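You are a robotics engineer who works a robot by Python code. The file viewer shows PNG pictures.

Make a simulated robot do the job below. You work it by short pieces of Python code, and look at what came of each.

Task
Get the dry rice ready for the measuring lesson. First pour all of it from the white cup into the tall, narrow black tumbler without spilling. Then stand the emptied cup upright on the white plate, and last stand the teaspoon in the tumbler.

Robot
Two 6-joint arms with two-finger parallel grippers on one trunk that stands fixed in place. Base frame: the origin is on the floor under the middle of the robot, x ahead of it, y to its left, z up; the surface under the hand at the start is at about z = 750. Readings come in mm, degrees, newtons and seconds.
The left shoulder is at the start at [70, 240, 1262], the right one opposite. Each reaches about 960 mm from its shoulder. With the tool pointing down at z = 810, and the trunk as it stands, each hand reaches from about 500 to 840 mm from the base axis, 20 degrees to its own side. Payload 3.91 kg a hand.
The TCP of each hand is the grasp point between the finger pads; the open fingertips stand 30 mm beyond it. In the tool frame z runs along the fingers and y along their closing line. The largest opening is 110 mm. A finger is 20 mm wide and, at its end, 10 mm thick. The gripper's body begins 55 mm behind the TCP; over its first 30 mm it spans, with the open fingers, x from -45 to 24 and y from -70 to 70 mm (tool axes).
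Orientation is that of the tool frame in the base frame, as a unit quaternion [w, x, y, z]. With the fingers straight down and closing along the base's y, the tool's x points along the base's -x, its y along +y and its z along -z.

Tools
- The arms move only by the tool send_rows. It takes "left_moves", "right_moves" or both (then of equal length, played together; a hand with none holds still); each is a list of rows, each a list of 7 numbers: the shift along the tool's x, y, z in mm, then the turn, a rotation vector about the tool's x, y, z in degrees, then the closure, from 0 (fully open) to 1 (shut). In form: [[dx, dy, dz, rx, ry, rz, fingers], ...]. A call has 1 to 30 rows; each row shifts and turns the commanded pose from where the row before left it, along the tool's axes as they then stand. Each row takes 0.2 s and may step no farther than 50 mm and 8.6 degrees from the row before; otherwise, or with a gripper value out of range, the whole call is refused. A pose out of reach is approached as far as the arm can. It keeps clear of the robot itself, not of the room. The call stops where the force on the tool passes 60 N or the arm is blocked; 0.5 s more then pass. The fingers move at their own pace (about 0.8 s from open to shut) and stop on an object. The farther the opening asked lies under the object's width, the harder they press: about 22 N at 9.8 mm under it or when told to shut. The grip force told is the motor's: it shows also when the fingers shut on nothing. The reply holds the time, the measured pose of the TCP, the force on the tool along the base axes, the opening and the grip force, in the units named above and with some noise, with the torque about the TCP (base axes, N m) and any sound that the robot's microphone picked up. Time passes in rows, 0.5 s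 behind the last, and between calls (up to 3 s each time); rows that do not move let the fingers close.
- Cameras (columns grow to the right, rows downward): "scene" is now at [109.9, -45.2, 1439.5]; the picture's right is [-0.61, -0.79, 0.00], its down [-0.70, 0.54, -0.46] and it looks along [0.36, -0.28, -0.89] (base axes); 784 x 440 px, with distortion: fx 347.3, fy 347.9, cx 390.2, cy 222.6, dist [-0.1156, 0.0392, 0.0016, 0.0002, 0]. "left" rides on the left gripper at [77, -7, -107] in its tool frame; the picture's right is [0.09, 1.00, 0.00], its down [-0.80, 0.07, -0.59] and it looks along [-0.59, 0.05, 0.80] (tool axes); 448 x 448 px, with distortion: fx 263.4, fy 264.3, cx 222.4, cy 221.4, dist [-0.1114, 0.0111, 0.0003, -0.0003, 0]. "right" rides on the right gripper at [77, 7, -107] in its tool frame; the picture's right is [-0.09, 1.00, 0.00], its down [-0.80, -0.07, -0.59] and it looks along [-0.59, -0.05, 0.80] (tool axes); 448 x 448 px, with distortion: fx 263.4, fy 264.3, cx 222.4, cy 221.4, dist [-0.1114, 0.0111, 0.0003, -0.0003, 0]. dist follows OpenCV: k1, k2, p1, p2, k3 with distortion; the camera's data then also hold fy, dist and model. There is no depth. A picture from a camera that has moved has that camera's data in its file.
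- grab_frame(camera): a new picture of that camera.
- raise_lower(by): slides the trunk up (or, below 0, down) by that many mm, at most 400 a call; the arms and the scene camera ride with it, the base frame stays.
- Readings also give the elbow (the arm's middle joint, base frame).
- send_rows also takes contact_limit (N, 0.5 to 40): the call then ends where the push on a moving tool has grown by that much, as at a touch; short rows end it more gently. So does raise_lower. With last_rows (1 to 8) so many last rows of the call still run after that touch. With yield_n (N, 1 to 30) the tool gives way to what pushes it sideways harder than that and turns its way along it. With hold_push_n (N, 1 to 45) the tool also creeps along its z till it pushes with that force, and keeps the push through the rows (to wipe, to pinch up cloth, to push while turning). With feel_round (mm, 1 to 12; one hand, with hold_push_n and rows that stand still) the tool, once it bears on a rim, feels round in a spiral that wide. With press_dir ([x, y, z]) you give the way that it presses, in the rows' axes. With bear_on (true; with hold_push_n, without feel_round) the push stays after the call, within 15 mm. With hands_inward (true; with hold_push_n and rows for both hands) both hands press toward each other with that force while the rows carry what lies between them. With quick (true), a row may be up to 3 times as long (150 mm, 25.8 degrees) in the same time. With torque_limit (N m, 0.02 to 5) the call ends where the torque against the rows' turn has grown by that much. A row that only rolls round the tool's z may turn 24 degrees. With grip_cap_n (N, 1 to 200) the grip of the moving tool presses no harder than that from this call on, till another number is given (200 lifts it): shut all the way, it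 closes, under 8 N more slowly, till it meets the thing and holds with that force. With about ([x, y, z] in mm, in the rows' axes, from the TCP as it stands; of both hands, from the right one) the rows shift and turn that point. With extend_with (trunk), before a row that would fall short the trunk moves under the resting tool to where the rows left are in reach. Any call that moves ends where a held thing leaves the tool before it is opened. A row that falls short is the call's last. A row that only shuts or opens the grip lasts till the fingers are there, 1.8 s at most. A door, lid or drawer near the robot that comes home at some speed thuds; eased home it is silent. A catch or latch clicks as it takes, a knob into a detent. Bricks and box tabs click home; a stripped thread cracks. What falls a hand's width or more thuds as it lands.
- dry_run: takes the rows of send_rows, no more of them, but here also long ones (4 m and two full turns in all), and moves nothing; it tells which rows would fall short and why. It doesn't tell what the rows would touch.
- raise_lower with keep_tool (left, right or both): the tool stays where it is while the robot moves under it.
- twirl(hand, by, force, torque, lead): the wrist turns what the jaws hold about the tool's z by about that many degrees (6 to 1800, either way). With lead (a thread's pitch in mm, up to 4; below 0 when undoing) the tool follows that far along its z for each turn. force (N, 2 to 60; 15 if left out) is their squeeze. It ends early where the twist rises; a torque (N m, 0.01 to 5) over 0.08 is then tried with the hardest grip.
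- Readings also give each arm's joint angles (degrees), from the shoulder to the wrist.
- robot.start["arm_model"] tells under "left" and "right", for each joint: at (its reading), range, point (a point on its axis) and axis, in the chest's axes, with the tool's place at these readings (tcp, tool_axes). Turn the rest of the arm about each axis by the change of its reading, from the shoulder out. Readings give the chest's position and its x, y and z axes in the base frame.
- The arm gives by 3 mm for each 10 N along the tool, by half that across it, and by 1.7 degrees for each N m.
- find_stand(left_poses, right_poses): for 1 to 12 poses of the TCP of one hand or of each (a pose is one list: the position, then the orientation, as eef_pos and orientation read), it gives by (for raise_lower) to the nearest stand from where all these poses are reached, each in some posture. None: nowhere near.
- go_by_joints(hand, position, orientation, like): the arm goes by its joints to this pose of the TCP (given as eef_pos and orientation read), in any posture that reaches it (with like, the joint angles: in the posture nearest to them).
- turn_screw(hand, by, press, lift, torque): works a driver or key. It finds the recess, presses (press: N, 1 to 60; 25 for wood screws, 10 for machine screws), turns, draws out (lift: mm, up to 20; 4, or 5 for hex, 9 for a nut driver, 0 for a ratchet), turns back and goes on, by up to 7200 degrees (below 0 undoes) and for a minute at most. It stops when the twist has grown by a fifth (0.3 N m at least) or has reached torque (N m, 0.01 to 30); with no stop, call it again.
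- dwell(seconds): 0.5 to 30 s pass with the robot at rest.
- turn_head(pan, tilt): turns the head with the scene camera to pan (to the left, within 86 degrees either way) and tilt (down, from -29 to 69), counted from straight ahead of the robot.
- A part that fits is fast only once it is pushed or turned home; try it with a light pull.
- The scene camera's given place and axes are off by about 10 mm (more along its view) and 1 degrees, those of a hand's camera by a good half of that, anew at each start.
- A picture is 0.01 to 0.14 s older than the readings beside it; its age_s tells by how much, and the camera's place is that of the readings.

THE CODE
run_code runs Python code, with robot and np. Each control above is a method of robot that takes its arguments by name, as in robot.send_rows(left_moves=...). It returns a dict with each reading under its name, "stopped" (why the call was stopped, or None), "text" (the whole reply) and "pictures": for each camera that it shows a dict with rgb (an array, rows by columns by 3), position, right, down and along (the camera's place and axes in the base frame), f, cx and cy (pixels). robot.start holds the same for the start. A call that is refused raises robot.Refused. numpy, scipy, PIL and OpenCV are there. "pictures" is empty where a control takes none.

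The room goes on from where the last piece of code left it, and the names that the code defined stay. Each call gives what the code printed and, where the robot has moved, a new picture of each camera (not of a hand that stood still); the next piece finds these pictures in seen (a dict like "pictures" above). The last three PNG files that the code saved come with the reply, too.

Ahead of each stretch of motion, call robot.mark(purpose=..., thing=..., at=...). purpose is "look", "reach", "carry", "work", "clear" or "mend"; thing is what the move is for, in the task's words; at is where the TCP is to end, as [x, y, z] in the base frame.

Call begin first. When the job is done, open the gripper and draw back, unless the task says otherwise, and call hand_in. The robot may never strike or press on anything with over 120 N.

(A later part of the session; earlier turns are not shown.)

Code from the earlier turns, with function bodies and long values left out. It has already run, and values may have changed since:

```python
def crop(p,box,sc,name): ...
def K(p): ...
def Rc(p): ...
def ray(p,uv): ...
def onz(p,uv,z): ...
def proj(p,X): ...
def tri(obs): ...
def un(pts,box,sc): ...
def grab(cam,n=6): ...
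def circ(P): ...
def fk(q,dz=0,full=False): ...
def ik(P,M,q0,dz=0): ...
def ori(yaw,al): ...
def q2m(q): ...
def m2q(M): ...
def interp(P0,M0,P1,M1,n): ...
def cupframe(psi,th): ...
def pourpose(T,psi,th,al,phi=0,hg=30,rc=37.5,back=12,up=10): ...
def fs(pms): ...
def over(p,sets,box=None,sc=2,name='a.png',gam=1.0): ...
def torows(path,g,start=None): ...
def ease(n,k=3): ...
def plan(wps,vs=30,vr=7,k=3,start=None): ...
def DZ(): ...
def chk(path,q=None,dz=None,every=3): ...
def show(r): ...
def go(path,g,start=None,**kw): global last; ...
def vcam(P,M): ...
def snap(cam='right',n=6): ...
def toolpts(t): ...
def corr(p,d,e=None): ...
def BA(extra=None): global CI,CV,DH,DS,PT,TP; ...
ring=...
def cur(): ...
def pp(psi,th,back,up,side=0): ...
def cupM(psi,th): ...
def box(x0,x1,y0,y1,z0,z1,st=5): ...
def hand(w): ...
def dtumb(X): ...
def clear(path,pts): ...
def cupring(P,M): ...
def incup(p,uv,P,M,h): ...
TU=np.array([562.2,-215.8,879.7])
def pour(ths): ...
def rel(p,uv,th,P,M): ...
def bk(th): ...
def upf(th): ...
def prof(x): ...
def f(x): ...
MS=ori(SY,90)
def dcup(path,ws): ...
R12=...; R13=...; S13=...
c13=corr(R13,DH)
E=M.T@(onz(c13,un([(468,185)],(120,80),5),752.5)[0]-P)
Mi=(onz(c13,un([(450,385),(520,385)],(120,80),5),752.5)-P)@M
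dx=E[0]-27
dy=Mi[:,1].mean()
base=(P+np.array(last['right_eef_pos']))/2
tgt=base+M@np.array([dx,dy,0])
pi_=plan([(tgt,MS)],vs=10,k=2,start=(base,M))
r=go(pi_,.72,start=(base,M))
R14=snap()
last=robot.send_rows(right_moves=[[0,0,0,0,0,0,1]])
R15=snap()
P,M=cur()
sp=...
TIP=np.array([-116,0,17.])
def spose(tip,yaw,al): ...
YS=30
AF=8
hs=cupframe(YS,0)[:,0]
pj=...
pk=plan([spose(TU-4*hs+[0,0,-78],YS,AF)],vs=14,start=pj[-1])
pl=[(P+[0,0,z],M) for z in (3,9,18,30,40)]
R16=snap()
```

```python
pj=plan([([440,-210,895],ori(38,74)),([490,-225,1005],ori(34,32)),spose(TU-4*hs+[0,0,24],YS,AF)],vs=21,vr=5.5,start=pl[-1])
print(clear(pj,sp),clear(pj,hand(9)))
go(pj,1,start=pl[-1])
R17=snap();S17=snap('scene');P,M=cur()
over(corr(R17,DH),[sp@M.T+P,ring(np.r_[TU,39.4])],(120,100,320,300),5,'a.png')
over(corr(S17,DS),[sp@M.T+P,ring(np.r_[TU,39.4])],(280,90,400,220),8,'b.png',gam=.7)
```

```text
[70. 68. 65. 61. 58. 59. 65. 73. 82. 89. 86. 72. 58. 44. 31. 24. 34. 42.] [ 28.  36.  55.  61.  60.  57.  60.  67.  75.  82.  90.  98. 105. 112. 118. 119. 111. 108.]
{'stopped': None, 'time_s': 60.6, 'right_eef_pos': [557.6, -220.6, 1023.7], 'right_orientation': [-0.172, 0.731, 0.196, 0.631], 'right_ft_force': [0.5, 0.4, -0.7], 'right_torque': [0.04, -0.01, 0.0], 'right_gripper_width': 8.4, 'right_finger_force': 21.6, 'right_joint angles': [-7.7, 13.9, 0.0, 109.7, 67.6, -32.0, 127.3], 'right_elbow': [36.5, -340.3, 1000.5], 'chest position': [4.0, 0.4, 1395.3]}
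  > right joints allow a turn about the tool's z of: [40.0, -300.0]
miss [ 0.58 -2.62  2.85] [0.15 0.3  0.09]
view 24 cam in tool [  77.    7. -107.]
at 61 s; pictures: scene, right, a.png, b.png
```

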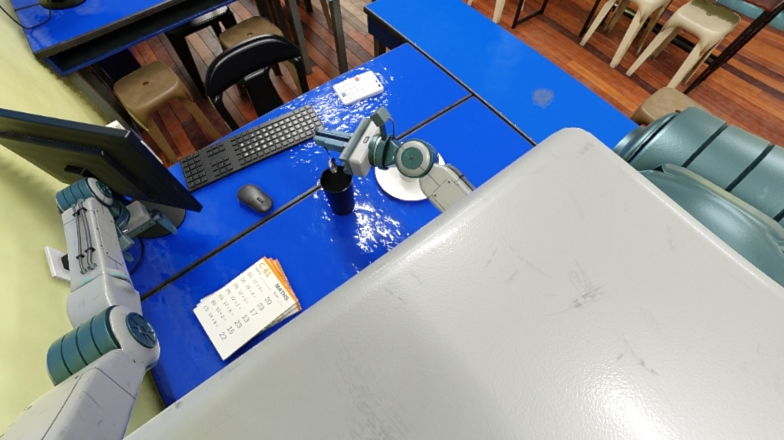

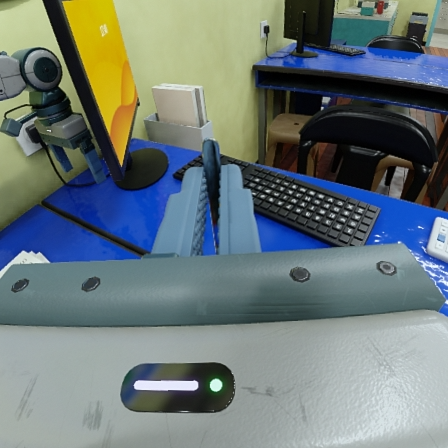

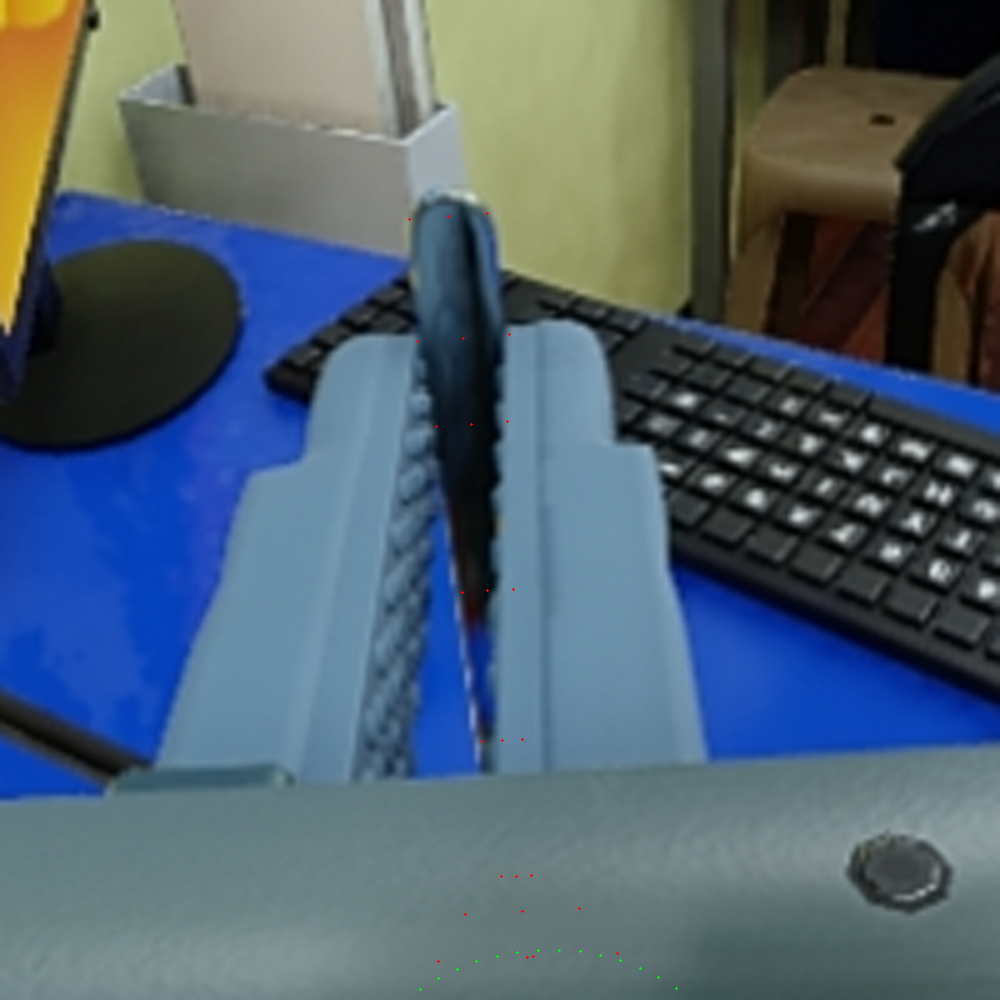

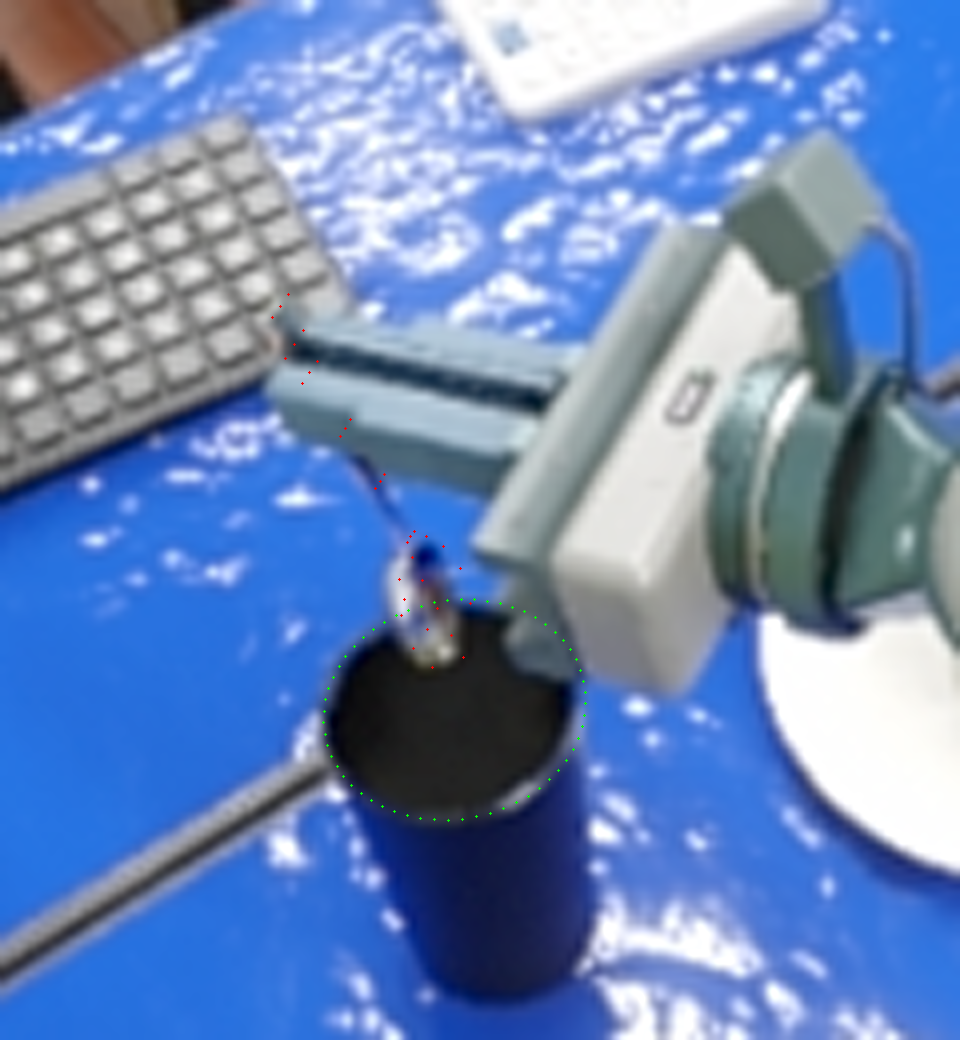

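```python
AF2=10
pk=plan([spose(TU-4*hs+[0,0,-78],YS,AF2)],vs=14,start=pj[-1])
pm=[(pk[-1][0]-[0,0,2.*i],pk[-1][1]) for i in range(1,11)]
print(clear(pk+pm,sp),clear(pk+pm,hand(9)),clear(pm,hand(24)))
r=go(pk,1,start=pj[-1])
if not r['stopped']:
    go(pm,1,start=pk[-1],contact_limit=3)
R18=snap();S18=snap('scene');P,M=cur();print(P,P+M@TIP)
over(corr(R18,DH),[sp@M.T+P,ring(np.r_[TU,39.4])],(120,100,320,300),5,'a.png')
over(corr(S18,DS),[ring(np.r_[TU,39.4])],(290,130,410,240),8,'b.png',gam=.7)
```

```text
[39. 34. 28. 25. 24. 23. 22. 21. 21. 21. 20. 20. 20. 20. 20. 20. 20. 20. 19. 19.] [104.  95.  83.  72.  60.  49.  38.  29.  25.  24.  24.  22.  20.  18.  16.  15.  13.  12.  10.   9.] [22. 21. 19. 17. 15. 13. 11.  9.  7.  6.]
{'stopped': None, 'time_s': 63.1, 'right_eef_pos': [561.4, -216.9, 920.4], 'right_orientation': [-0.169, 0.74, 0.2, 0.619], 'right_ft_force': [-0.4, 0.1, -0.1], 'right_torque': [0.01, 0.0, -0.02], 'right_gripper_width': 8.4, 'right_finger_force': 22.2, 'right_joint angles': [-7.4, 10.2, 0.0, 94.6, 85.2, -30.1, 101.6], 'right_elbow': [40.3, -312.8, 992.8], 'chest position': [4.1, 0.6, 1395.3]}
  > right joints allow a turn about the tool's z of: [70.0, -270.0]
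miss [-0.   -1.86  3.51] [0.13 0.01 0.2 ]
{'stopped': None, 'time_s': 65.5, 'right_eef_pos': [560.2, -217.3, 900.8], 'right_orientation': [-0.169, 0.74, 0.2, 0.619], 'right_ft_force': [-0.7, 0.1, -0.5], 'right_torque': [-0.01, 0.05, 0.01], 'right_gripper_width': 8.4, 'right_finger_force': 21.4, 'right_joint angles': [-7.0, 9.6, 0.0, 91.0, 90.2, -30.1, 95.2], 'right_elbow': [43.4, -307.6, 991.2], 'chest position': [4.1, 0.6, 1395.3]}
  > right joints allow a turn about the tool's z of: [70.0, -260.0]
miss [-0.04 -1.48  1.45] [0.04 0.14 0.23]
view 26 cam in tool [  77.06    6.94 -106.98]
[ 561.5  -217.68  900.2 ] [ 558.22 -219.32  783.02]
at 67 s; pictures: scene, right, a.png, b.png
```

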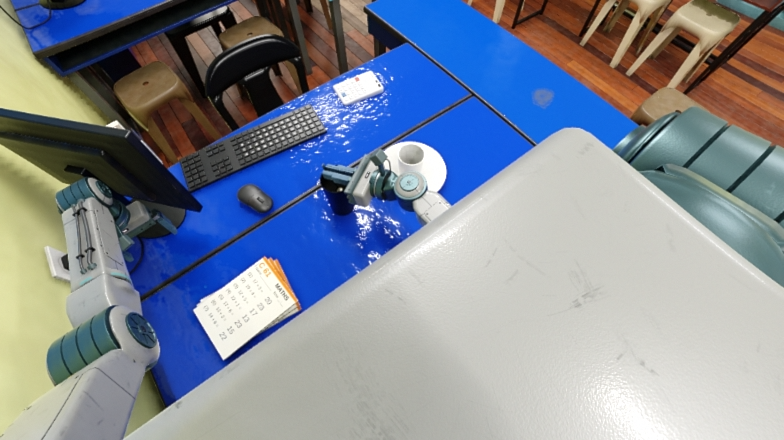

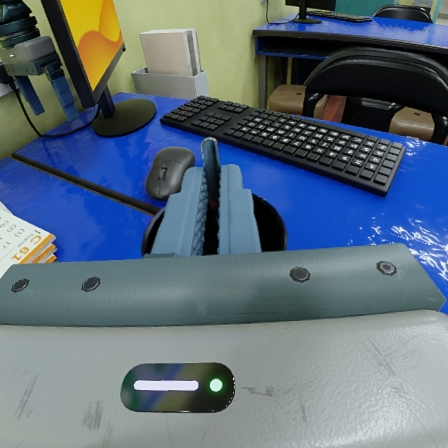

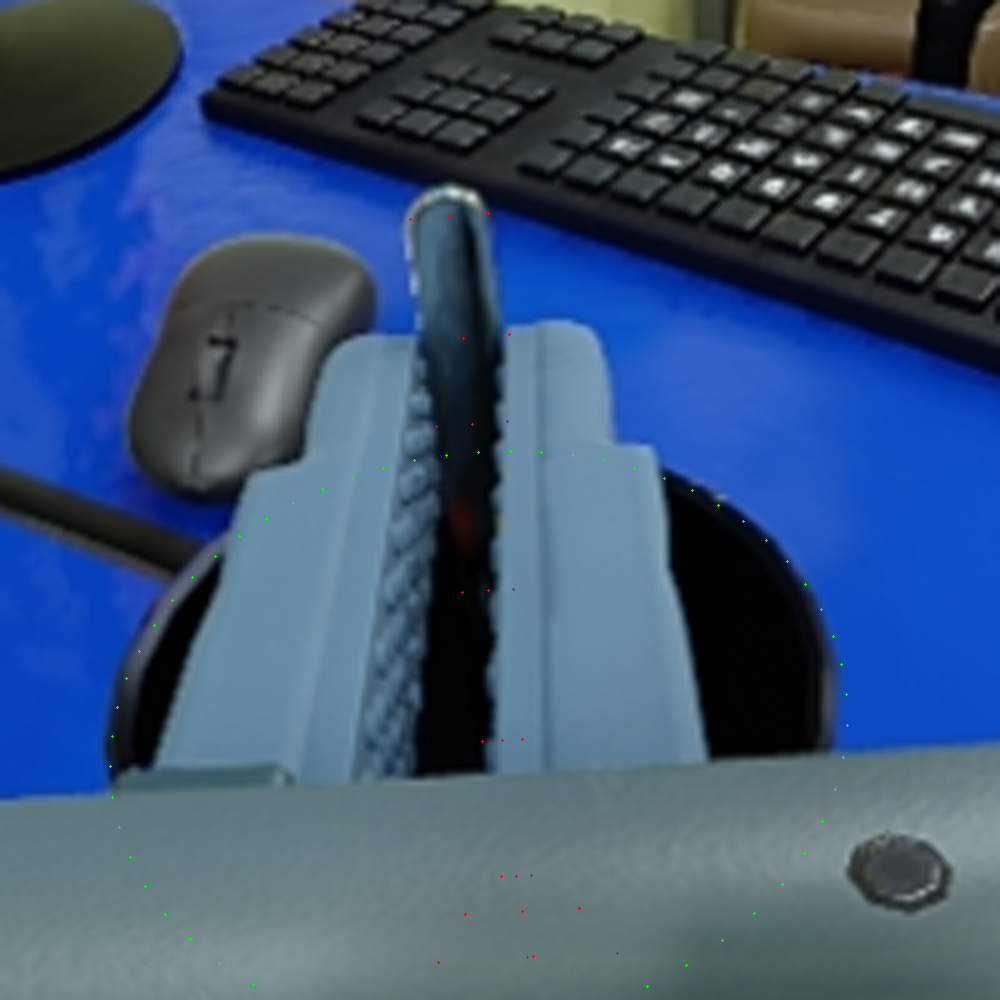

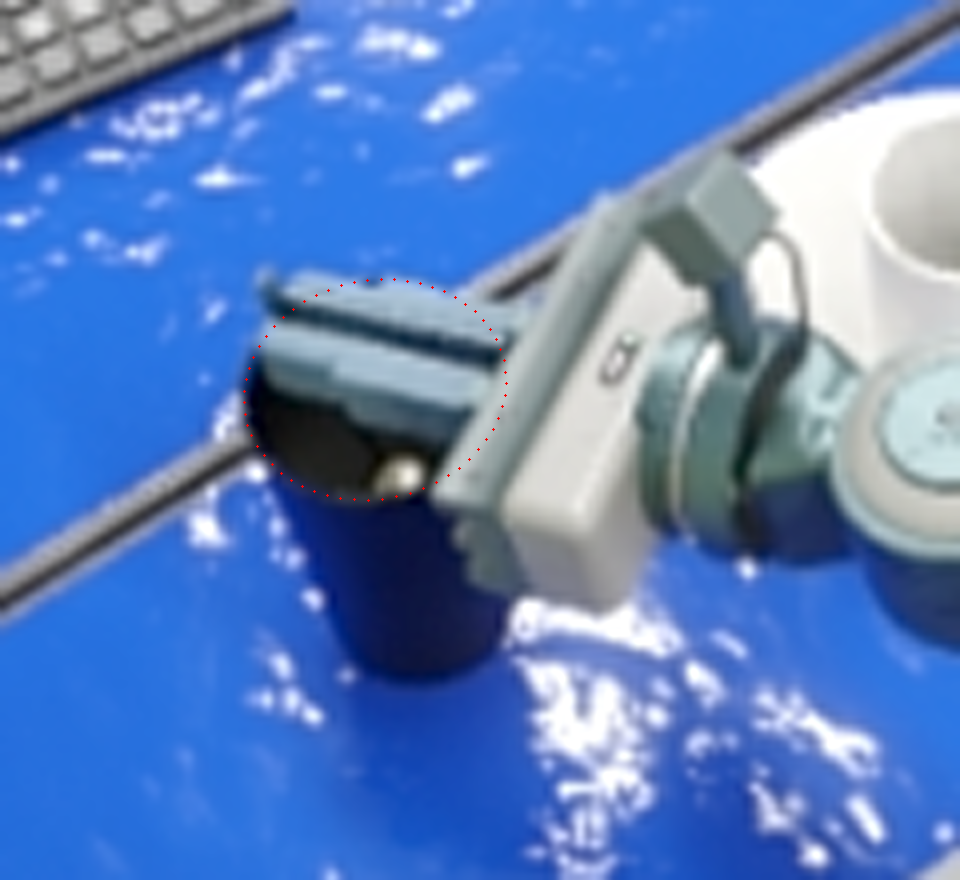

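```python
robot.mark(purpose='clear',thing='teaspoon',at=[480,-262,990])
last=robot.send_rows(right_moves=[[0,0,0,0,0,0,.78]]);show(last)
R19=snap();S19=snap('scene');P,M=cur()
over(corr(R19,DH),[ring(np.r_[TU,39.4])],(120,100,320,300),5,'a.png')
over(corr(S19,DS),[],(290,130,410,240),8,'b.png',gam=.7)
```

```text
{'stopped': None, 'time_s': 67.7, 'right_eef_pos': [560.2, -217.4, 899.9], 'right_orientation': [-0.169, 0.74, 0.2, 0.62], 'right_ft_force': [0.2, 0.5, 0.1], 'right_mean force': [0.1, -0.22, -0.18], 'right_torque': [0.0, -0.02, 0.01], 'right_gripper_width': 24.2, 'right_finger_force': 0.0, 'right_joint angles': [-7.0, 9.6, 0.0, 90.9, 90.1, -30.1, 95.2], 'right_elbow': [38.9, -306.4, 994.3], 'chest position': [4.0, 0.6, 1395.3]}
  > right joints allow a turn about the tool's z of: [70.0, -260.0]
view 28 cam in tool [  77.      6.99 -107.01]
at 69 s; pictures: scene, right, a.png, b.png
```

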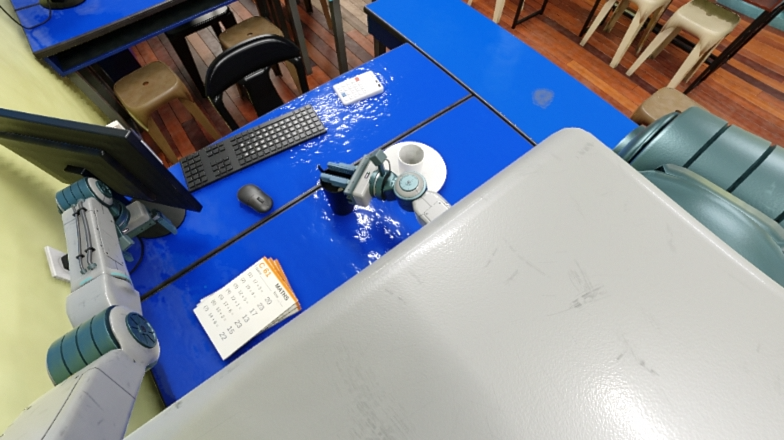

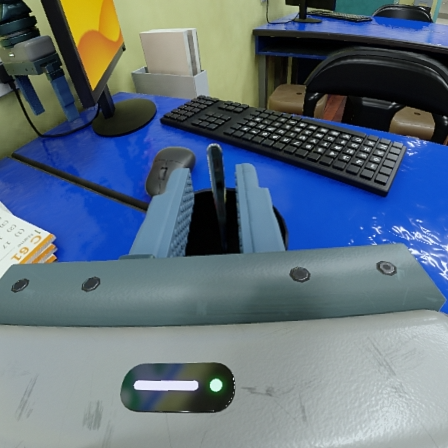

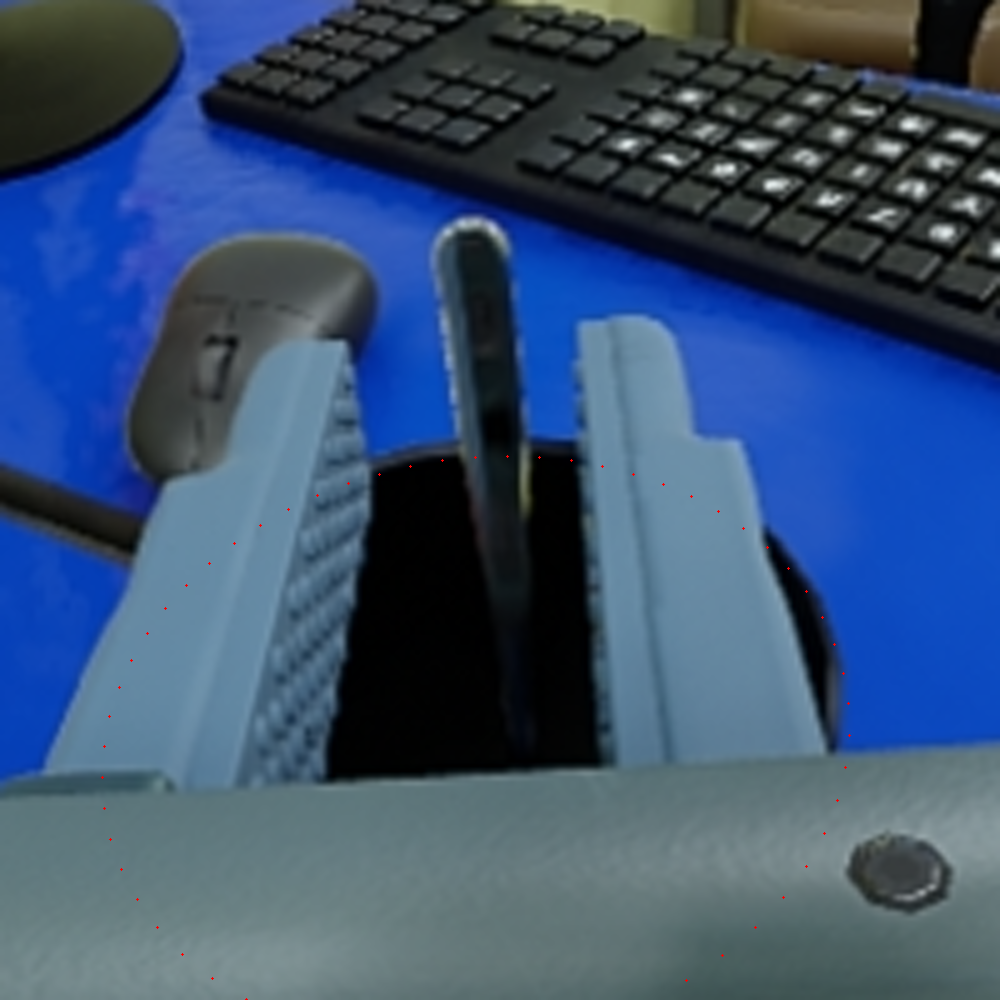

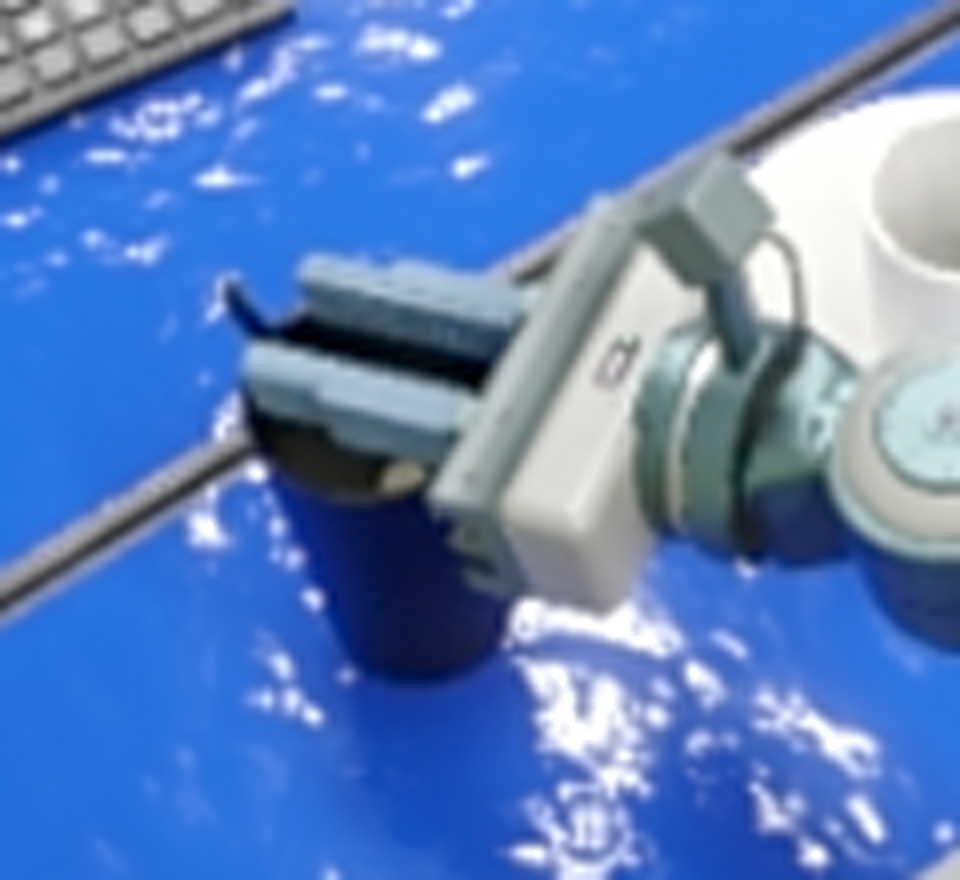

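```python
pn=plan([(P-20*hs+[0,0,22],M),([480,-262,990],ori(YS,32))],vs=20,vr=5,start=(P,M))
gn=np.interp(np.arange(len(pn)),[1,len(pn)-2],[.78,0])
chk(pn);print([round(dtumb(hand(110*(1-g))@m.T+p)) for (p,m),g in zip(pn,gn)])
t=robot.dry_run(right_moves=torows(pn,gn,(P,M)))['text'];print(t)
if 'short' not in t:
    go(pn,gn,start=(P,M))
    R20=snap();S20=snap('scene')
    over(corr(R20,DH),[ring(np.r_[TU,39.4],24)],(0,0,448,270),3,'a.png',gam=.75)
    over(corr(S20,DS),[],(280,120,470,280),6,'b.png')
```

```text
0 [ 560. -219.  904.] [ -7.  10.   0.  91.  90. -30.  96.] 0.0
3 [ 530. -236.  940.] [-11.  15.   0. 103.  71. -32. 120.] 0.0
6 [ 493. -255.  978.] [-15.  22.   0. 116.  48. -43. 150.] 0.0
8 [ 480. -262.  990.] [-15.  25.   0. 120.  45. -47. 157.] 0.0
[11, 21, 32, 43, 54, 68, 84, 96, 101]
every row is in reach
{'stopped': None, 'time_s': 71.1, 'right_eef_pos': [478.2, -261.3, 989.8], 'right_orientation': [-0.126, 0.845, 0.225, 0.469], 'right_ft_force': [0.2, -0.1, -0.6], 'right_torque': [0.01, 0.01, 0.01], 'right_gripper_width': 110.3, 'right_finger_force': 0.0, 'right_joint angles': [-16.1, 24.8, 0.0, 121.1, 44.2, -47.0, 156.9], 'right_elbow': [-11.7, -412.1, 1035.1], 'chest position': [3.7, 0.2, 1395.3]}
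  > right joints allow a turn about the tool's z of: [10.0, -330.0]
miss [-1.55  0.42 -0.14] [ 0.1  -0.01 -0.17]
view 30 cam in tool [  77.    7. -107.]
at 71 s; pictures: scene, right, a.png, b.png
```

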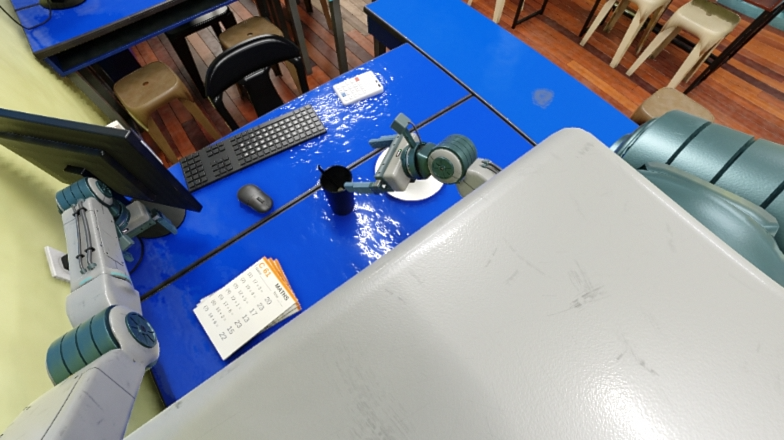

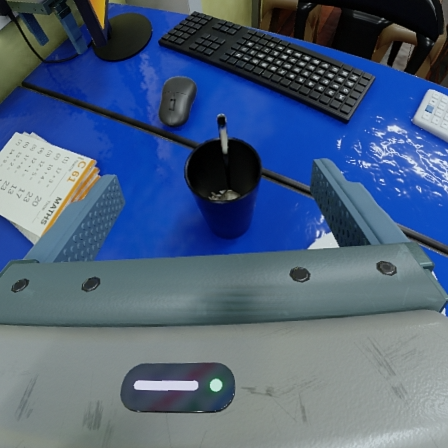

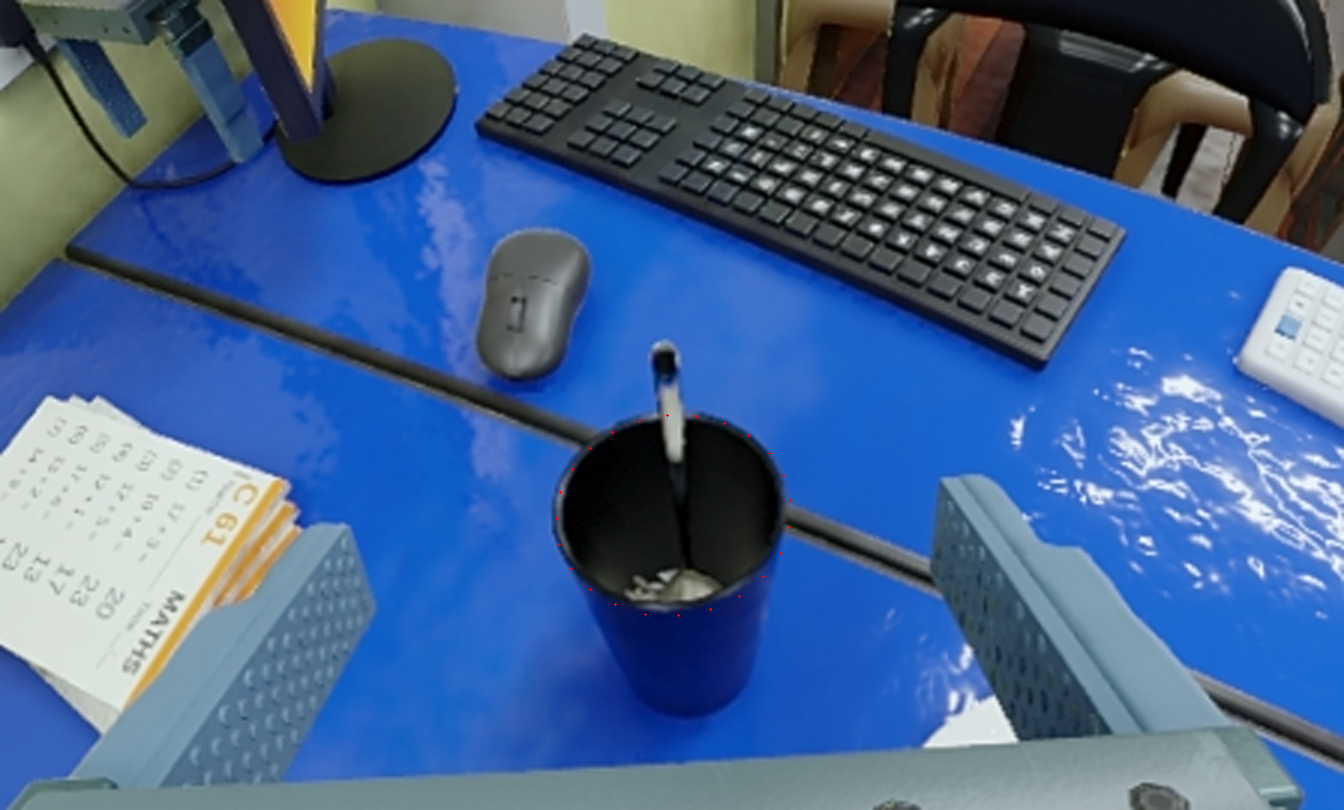

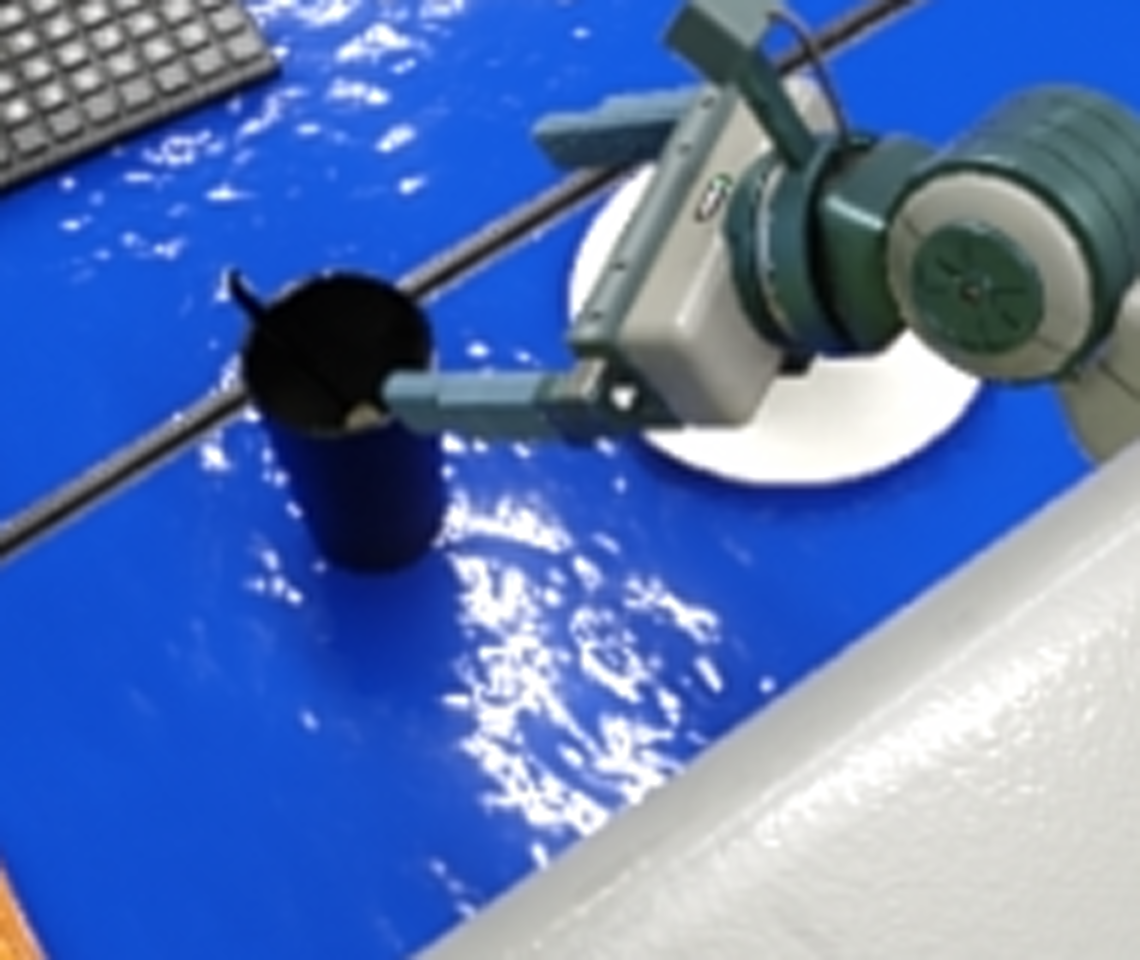

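```python
over(R12,[],(0,0,448,270),3,'a.png')
over(S13,[],(360,125,460,215),9,'b.png',gam=1.5)
print('hand-to-cup clearance in the last moves',dcup(pk+pm+pn,[24]*len(pk+pm)+list(110*(1-gn))))
```

```text
hand-to-cup clearance in the last moves [156, 149, 138, 127, 116, 106, 96, 87, 81, 78, 77, 75, 74, 73, 72, 70, 69, 68, 67, 66, 67, 72, 81, 92, 105, 120, 137, 145, 146]
at 71 s; pictures: a.png, b.png
```

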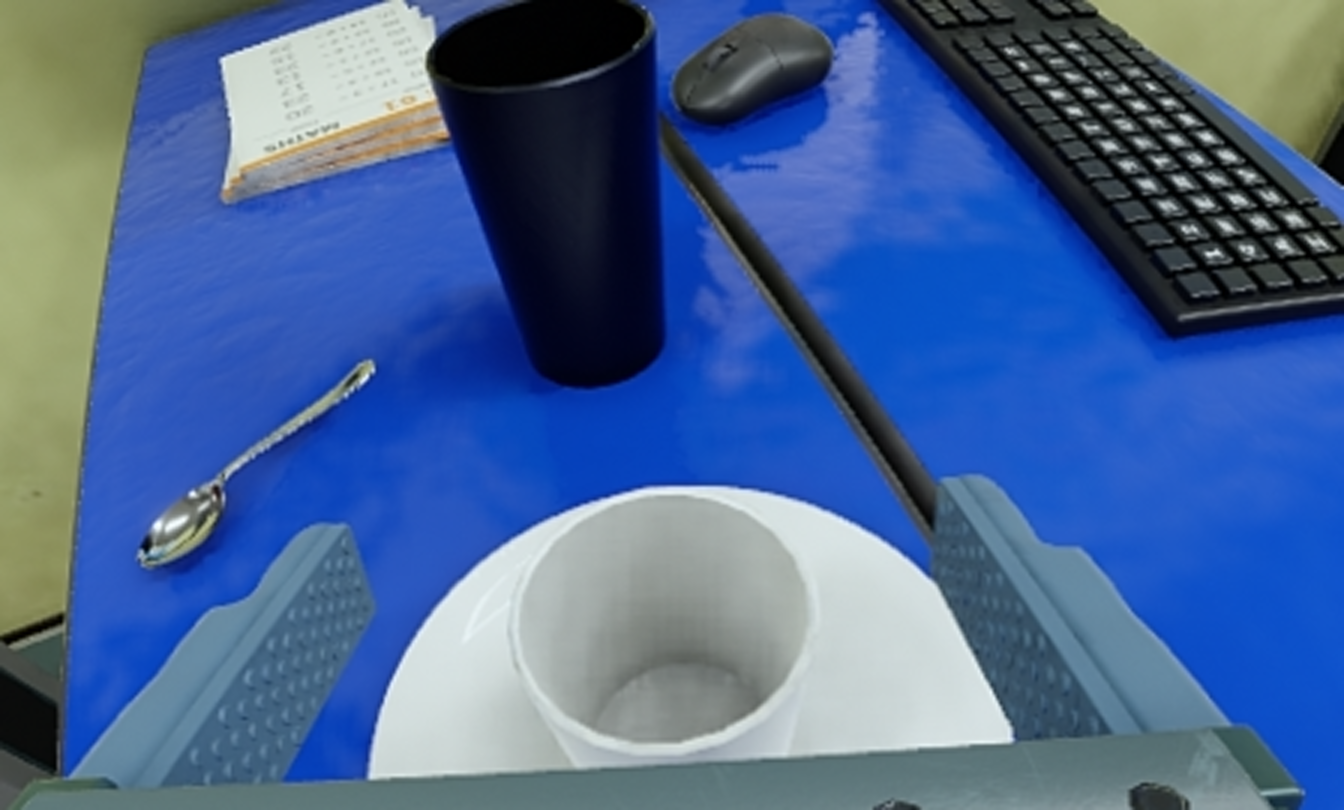

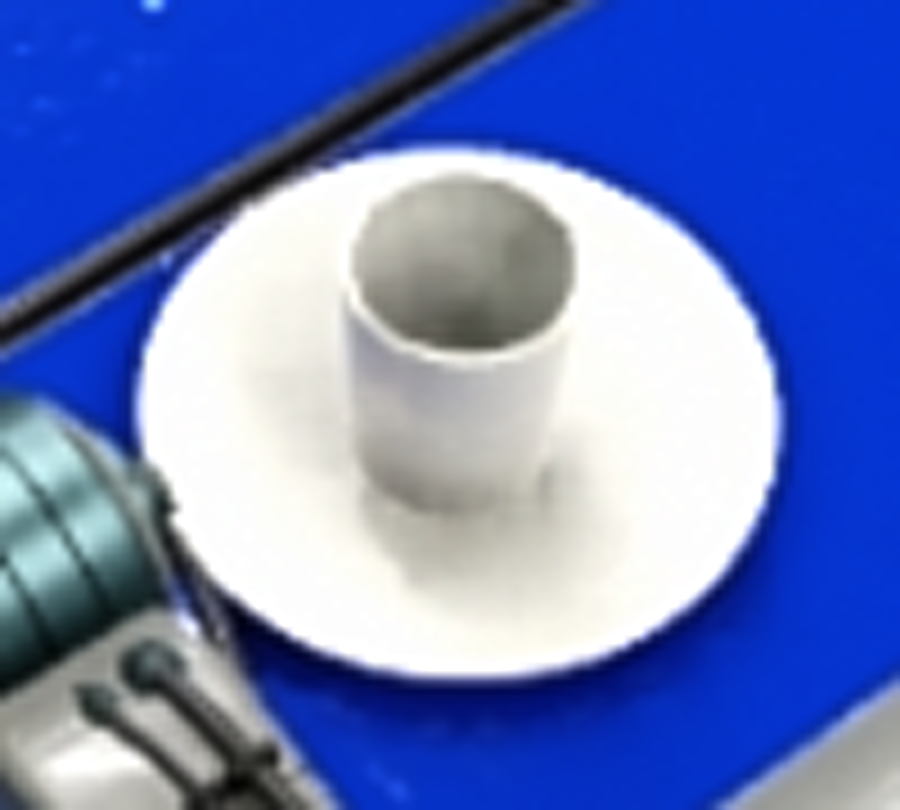

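Request:
hand_in()

```text
Handed in.
```

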